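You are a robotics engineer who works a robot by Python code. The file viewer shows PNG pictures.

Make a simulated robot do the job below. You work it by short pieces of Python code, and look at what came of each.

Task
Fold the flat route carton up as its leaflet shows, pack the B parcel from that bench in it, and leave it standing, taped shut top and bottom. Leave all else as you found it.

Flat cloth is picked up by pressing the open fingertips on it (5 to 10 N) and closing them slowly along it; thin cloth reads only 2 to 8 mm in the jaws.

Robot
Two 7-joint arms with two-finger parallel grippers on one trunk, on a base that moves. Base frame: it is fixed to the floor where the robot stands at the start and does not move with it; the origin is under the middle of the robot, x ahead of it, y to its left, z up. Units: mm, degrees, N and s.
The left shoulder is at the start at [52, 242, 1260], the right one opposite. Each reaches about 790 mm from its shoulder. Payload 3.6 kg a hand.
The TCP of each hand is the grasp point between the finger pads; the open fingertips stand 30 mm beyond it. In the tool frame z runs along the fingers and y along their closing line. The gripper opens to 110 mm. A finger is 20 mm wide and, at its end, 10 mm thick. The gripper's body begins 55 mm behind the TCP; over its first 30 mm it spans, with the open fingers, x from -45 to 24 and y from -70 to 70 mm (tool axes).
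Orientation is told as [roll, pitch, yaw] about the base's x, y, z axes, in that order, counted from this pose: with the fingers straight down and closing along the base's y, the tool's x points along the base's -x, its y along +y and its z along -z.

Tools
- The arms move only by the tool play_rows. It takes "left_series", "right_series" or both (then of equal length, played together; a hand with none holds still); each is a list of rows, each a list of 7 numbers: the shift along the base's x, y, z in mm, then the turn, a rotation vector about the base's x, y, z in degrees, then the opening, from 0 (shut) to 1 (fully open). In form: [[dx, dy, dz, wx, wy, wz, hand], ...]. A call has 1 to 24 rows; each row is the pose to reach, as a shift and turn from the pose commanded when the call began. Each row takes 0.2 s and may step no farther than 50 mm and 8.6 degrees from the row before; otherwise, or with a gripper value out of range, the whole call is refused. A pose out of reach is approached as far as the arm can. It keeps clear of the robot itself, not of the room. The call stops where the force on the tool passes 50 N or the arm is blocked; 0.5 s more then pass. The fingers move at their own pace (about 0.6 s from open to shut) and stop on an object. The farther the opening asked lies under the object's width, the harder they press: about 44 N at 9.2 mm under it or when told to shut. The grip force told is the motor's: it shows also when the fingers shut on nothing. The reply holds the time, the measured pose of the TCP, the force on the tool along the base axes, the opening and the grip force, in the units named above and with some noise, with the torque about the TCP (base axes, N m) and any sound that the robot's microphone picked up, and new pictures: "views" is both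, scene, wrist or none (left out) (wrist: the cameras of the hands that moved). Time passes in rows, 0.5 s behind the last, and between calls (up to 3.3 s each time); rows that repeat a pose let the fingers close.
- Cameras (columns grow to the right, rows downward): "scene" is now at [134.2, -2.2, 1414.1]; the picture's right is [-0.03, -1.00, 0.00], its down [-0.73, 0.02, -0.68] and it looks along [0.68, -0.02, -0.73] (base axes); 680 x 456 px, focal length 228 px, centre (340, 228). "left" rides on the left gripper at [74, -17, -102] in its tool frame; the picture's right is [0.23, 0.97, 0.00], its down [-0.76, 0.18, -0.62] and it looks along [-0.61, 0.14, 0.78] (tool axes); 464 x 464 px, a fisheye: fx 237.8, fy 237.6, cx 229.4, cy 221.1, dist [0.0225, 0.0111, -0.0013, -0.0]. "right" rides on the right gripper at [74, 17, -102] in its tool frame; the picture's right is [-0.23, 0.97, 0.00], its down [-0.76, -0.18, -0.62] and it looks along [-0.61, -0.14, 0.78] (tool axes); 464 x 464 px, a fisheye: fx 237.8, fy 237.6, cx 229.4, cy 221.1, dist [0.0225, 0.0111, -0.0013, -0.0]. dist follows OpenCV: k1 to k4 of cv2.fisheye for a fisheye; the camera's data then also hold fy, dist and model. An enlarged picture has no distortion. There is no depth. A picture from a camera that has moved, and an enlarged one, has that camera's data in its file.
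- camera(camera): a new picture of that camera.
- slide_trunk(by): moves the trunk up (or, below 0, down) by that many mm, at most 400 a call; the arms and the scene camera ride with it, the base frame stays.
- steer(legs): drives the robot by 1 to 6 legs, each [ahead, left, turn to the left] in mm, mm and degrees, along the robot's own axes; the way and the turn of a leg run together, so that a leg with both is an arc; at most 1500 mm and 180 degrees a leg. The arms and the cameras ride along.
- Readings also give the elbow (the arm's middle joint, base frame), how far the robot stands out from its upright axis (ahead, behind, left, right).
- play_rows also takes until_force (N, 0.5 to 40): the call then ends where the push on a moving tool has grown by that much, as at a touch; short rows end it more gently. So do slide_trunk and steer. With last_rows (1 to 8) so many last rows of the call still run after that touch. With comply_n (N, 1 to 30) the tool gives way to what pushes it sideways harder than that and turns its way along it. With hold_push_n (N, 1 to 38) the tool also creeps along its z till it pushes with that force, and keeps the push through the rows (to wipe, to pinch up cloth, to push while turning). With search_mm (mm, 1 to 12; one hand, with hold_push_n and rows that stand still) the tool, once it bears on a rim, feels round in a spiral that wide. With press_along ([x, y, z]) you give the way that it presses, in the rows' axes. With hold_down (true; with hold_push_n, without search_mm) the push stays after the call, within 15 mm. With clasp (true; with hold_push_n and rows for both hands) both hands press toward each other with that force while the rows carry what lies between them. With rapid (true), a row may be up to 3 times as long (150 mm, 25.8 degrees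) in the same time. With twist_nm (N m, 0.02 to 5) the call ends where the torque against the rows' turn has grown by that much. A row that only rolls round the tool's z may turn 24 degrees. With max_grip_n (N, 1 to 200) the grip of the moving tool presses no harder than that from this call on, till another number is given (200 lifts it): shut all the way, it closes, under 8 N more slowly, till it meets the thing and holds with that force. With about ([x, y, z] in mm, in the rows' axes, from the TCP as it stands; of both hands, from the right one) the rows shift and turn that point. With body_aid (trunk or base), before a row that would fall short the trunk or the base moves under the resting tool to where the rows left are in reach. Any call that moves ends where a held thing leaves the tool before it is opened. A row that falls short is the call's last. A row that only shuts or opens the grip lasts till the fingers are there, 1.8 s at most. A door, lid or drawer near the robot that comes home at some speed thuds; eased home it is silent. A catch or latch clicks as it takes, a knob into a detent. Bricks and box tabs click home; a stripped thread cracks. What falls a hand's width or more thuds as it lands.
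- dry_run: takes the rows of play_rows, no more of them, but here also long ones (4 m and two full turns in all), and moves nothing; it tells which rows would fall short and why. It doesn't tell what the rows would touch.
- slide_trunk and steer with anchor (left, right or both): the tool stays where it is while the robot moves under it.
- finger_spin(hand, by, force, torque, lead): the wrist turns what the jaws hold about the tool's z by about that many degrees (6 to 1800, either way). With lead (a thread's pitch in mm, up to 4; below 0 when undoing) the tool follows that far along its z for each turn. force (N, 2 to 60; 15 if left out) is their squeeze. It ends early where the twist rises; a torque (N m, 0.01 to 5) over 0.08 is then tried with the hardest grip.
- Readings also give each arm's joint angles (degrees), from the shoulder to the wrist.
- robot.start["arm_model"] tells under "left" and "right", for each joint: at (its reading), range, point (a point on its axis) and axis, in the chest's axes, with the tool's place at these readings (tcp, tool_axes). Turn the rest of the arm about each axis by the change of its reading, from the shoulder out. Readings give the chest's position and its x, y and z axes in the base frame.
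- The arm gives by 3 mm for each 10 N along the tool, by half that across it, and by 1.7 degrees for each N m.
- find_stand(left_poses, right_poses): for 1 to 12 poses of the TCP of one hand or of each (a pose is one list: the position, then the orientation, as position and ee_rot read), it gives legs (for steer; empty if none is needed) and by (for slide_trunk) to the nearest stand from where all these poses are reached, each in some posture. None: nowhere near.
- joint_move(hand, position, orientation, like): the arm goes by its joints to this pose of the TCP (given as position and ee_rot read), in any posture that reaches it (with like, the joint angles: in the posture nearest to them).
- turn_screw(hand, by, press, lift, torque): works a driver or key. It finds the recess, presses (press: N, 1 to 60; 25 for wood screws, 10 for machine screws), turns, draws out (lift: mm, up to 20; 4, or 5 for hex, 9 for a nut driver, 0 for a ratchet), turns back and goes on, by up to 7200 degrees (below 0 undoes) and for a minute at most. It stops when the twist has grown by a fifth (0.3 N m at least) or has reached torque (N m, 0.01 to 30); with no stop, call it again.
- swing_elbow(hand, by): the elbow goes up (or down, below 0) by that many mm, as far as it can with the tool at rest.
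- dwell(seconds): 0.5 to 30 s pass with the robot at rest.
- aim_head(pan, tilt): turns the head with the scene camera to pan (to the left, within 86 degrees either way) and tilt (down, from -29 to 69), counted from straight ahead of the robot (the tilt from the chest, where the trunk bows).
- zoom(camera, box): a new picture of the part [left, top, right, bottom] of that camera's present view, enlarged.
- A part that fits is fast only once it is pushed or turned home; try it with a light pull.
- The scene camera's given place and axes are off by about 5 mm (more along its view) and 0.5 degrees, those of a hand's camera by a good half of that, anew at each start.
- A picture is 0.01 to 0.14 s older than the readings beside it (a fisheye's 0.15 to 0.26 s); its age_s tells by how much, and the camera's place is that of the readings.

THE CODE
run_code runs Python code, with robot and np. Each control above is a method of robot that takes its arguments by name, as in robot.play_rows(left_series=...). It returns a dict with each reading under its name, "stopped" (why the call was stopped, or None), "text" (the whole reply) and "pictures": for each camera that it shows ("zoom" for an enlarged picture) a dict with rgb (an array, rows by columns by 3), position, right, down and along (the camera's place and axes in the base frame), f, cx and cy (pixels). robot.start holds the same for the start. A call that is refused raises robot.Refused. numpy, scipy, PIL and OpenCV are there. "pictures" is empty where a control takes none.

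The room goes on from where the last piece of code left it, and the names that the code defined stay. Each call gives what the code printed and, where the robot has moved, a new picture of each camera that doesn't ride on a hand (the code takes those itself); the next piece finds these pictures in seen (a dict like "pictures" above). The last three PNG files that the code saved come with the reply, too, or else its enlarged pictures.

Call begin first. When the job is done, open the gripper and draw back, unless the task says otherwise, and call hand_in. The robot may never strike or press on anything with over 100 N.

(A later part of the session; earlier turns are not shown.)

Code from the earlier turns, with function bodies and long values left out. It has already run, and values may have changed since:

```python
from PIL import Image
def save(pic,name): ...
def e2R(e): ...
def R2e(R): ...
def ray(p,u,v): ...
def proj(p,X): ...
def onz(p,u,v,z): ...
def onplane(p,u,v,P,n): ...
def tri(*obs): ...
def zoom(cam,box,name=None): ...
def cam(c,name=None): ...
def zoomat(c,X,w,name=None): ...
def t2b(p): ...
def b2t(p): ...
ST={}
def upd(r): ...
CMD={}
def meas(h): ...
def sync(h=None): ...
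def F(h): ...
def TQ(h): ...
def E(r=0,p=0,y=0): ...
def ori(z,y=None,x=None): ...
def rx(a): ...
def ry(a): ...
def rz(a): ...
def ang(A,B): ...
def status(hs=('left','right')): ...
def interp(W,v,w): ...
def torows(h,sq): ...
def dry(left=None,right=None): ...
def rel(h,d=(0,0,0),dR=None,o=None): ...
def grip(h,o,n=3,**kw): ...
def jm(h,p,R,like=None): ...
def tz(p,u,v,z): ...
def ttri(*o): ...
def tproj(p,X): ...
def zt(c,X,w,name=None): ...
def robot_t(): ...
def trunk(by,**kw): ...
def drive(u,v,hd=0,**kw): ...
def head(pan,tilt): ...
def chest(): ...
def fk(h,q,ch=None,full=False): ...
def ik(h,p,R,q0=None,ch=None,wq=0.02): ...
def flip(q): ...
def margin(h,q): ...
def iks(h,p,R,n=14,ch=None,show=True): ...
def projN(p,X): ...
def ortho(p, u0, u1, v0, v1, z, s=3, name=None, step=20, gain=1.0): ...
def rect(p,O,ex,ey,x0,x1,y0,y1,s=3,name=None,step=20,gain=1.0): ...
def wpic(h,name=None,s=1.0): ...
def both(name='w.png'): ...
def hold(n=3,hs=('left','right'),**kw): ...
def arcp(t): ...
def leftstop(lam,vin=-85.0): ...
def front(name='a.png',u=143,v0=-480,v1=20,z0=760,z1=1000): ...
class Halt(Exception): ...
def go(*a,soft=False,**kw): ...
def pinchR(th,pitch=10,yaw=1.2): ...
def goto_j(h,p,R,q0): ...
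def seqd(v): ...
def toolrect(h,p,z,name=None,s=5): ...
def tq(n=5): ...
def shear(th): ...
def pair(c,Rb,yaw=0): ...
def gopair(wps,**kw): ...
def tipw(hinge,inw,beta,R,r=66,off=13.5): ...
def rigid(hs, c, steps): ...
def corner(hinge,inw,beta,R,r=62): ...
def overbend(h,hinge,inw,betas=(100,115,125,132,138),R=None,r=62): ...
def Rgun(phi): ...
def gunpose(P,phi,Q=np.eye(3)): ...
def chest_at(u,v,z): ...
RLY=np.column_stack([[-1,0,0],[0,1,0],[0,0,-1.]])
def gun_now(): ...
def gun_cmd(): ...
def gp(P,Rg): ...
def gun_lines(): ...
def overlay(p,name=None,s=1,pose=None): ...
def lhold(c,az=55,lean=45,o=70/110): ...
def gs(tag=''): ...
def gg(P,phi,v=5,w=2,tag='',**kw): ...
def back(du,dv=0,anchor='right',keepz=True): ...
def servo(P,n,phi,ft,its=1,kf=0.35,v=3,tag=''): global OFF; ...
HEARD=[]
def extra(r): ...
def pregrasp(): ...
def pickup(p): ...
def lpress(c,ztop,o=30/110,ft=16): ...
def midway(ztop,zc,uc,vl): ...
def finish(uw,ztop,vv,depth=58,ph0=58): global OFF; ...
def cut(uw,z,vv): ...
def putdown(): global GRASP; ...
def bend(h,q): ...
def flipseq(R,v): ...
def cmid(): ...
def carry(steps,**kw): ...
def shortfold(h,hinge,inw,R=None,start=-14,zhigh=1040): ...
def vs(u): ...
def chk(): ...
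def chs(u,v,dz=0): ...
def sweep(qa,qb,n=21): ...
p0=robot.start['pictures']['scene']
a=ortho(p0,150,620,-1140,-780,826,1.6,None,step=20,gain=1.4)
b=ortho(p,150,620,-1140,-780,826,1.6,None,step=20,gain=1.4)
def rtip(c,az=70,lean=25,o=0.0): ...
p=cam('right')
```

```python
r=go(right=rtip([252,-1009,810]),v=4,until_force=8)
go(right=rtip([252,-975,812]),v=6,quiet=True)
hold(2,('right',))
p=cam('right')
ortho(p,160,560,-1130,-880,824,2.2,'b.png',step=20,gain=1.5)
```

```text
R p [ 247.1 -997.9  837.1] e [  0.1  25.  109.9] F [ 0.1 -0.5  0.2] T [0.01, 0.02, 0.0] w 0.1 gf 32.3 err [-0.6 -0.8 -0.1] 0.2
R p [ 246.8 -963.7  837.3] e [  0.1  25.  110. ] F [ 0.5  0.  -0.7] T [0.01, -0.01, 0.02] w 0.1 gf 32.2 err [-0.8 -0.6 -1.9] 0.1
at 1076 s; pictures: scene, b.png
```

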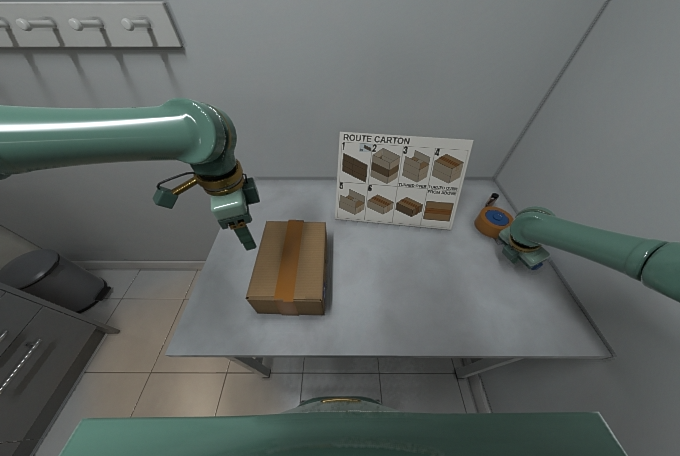

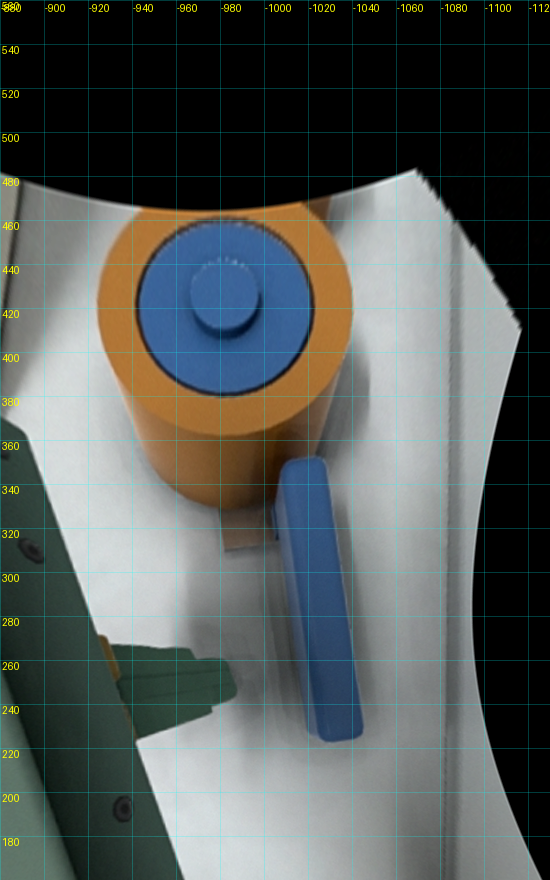

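```python
go(right=[rtip([245,-950,880]),rtip([200,-850,980]),([110,-720,1080],E(0,0,110),0.0)],v=20,w=6)
drive(-480,-400)
go(left=(CMD['left'][0],CMD['left'][1],1.0),right=(CMD['right'][0]+[-40,-60,-40],CMD['right'][1],1.0),v=20)
hold(4,('left','right'))
robot.dwell(seconds=5)
p=zt('scene',[230,-300,850],230,'a.png')
p=zt('scene',[350,-620,820],750,'b.png')
p=zt('scene',[520,-620,900],260,'c.png')
status();print(HEARD[-5:])
```

```text
R p [ 110.2 -719.9 1081.8] e [ -0.1   0.2 109.9] F [0.1 0.1 0.5] T [0.03, -0.0, 0.01] w 0.1 gf 32.5 err [0.2 0.1 1.8] 0.2
robot (array([-477.6, -396.1]), np.float64(0.5000000000000009)) None
L p [ -48.2 -205.2 1069.9] e [ -0.4  -0.2 -70.1] F [ 0.2 -0.2  1. ] T [0.01, -0.01, -0.02] w 110.0 gf 0.1 err [-1.7  0.7  0.7] 0.1
R p [-154.6 -738.6 1042.3] e [ -0.1   0.1 110. ] F [ 0.2 -0.3  0.1] T [0.01, -0.02, 0.0] w 110.3 gf 0.0 err [-2.2 -0.9  1.1] 0.1
L p [ -48.2 -205.1 1069.8] e [ -0.4  -0.1 -70.1] F [ 0.9  0.1 -0.1] T [0.02, 0.01, -0.01] w 110.0 gf 0.0 err [-1.7  0.8  0.6] 0.0
R p [-154.4 -738.5 1042.7] e [ -0.1   0.2 110. ] F [-0.3 -0.6  0.7] T [-0.04, -0.02, 0.01] w 110.3 gf 0.0 err [-2.  -0.7  1.5] 0.2
Traceback (most recent call last):
  File "code161", line 7, in <module>
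    p=zt('scene',[350,-620,820],750,'b.png')
  File "code6", line 82, in zt
    def zt(c,X,w,name=None): return zoomat(c,t2b(X),w,name)
                                    ~~~~~~^^^^^^^^^^^^^^^^^
  File "code4", line 45, in zoomat
    return zoom(c,[l,t,l+w,t+h],name)
  File "code4", line 35, in zoom
    p=robot.zoom(camera=cam,box=[int(x) for x in box])['pictures']['zoom']
      ~~~~~~~~~~^^^^^^^^^^^^^^^^^^^^^^^^^^^^^^^^^^^^^^
Refused: -70 is not a number from 0 to 680
at 1090 s; pictures: scene, a.png
```

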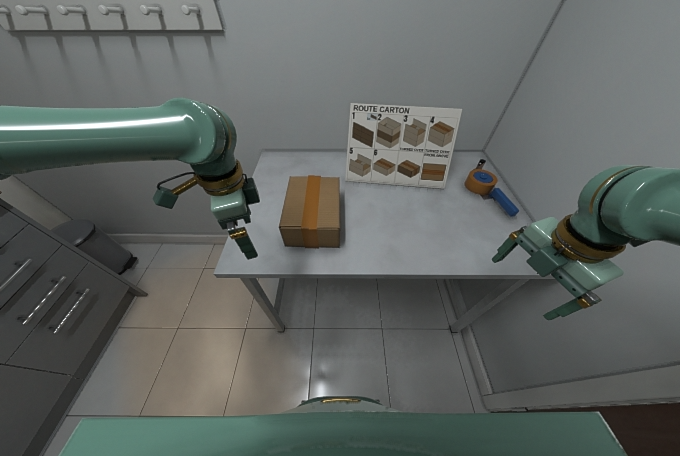

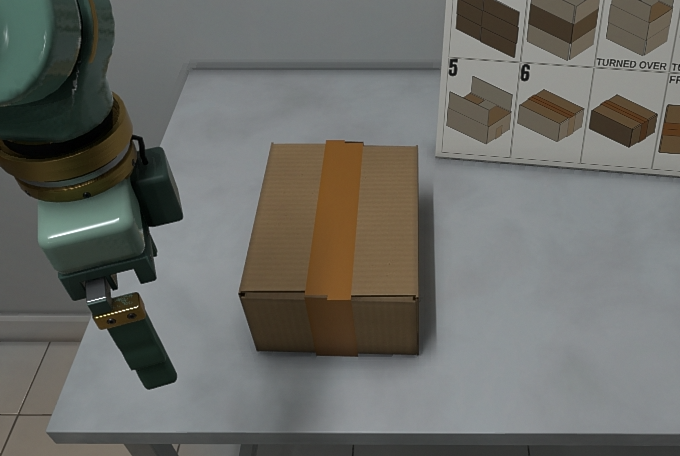

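```python
zoom('scene',[200,80,560,320],'a.png')
zoom('scene',[335,95,480,192],'b.png')
status();print(HEARD[-4:])
```

```text
L p [ -48.2 -205.1 1069.8] e [ -0.4  -0.1 -70.1] F [ 0.9  0.1 -0.1] T [0.02, 0.01, -0.01] w 110.0 gf 0.0 err [-1.7  0.8  0.6] 0.0
R p [-154.4 -738.5 1042.7] e [ -0.1   0.2 110. ] F [-0.3 -0.6  0.7] T [-0.04, -0.02, 0.01] w 110.3 gf 0.0 err [-2.  -0.7  1.5] 0.2
['heard: rip', 'heard: rip', 'heard: rip', 'heard: snap']
at 1090 s; pictures: a.png, b.png
```

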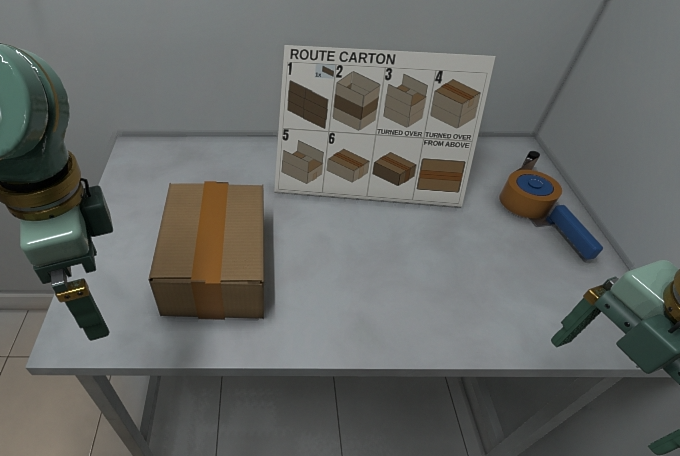

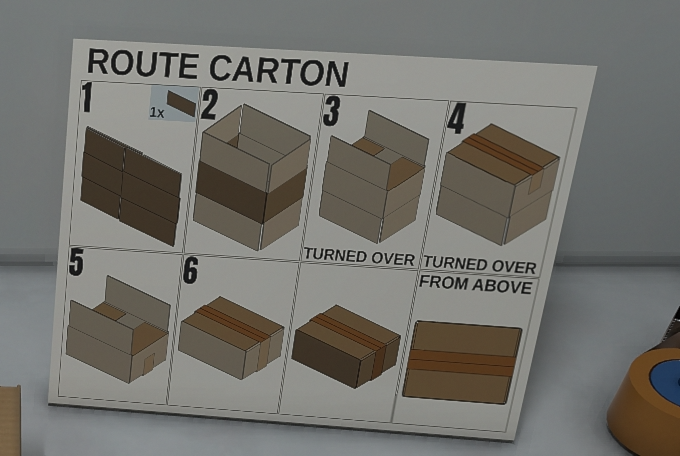

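Request:
hand_in()

```text
Handed in.
```

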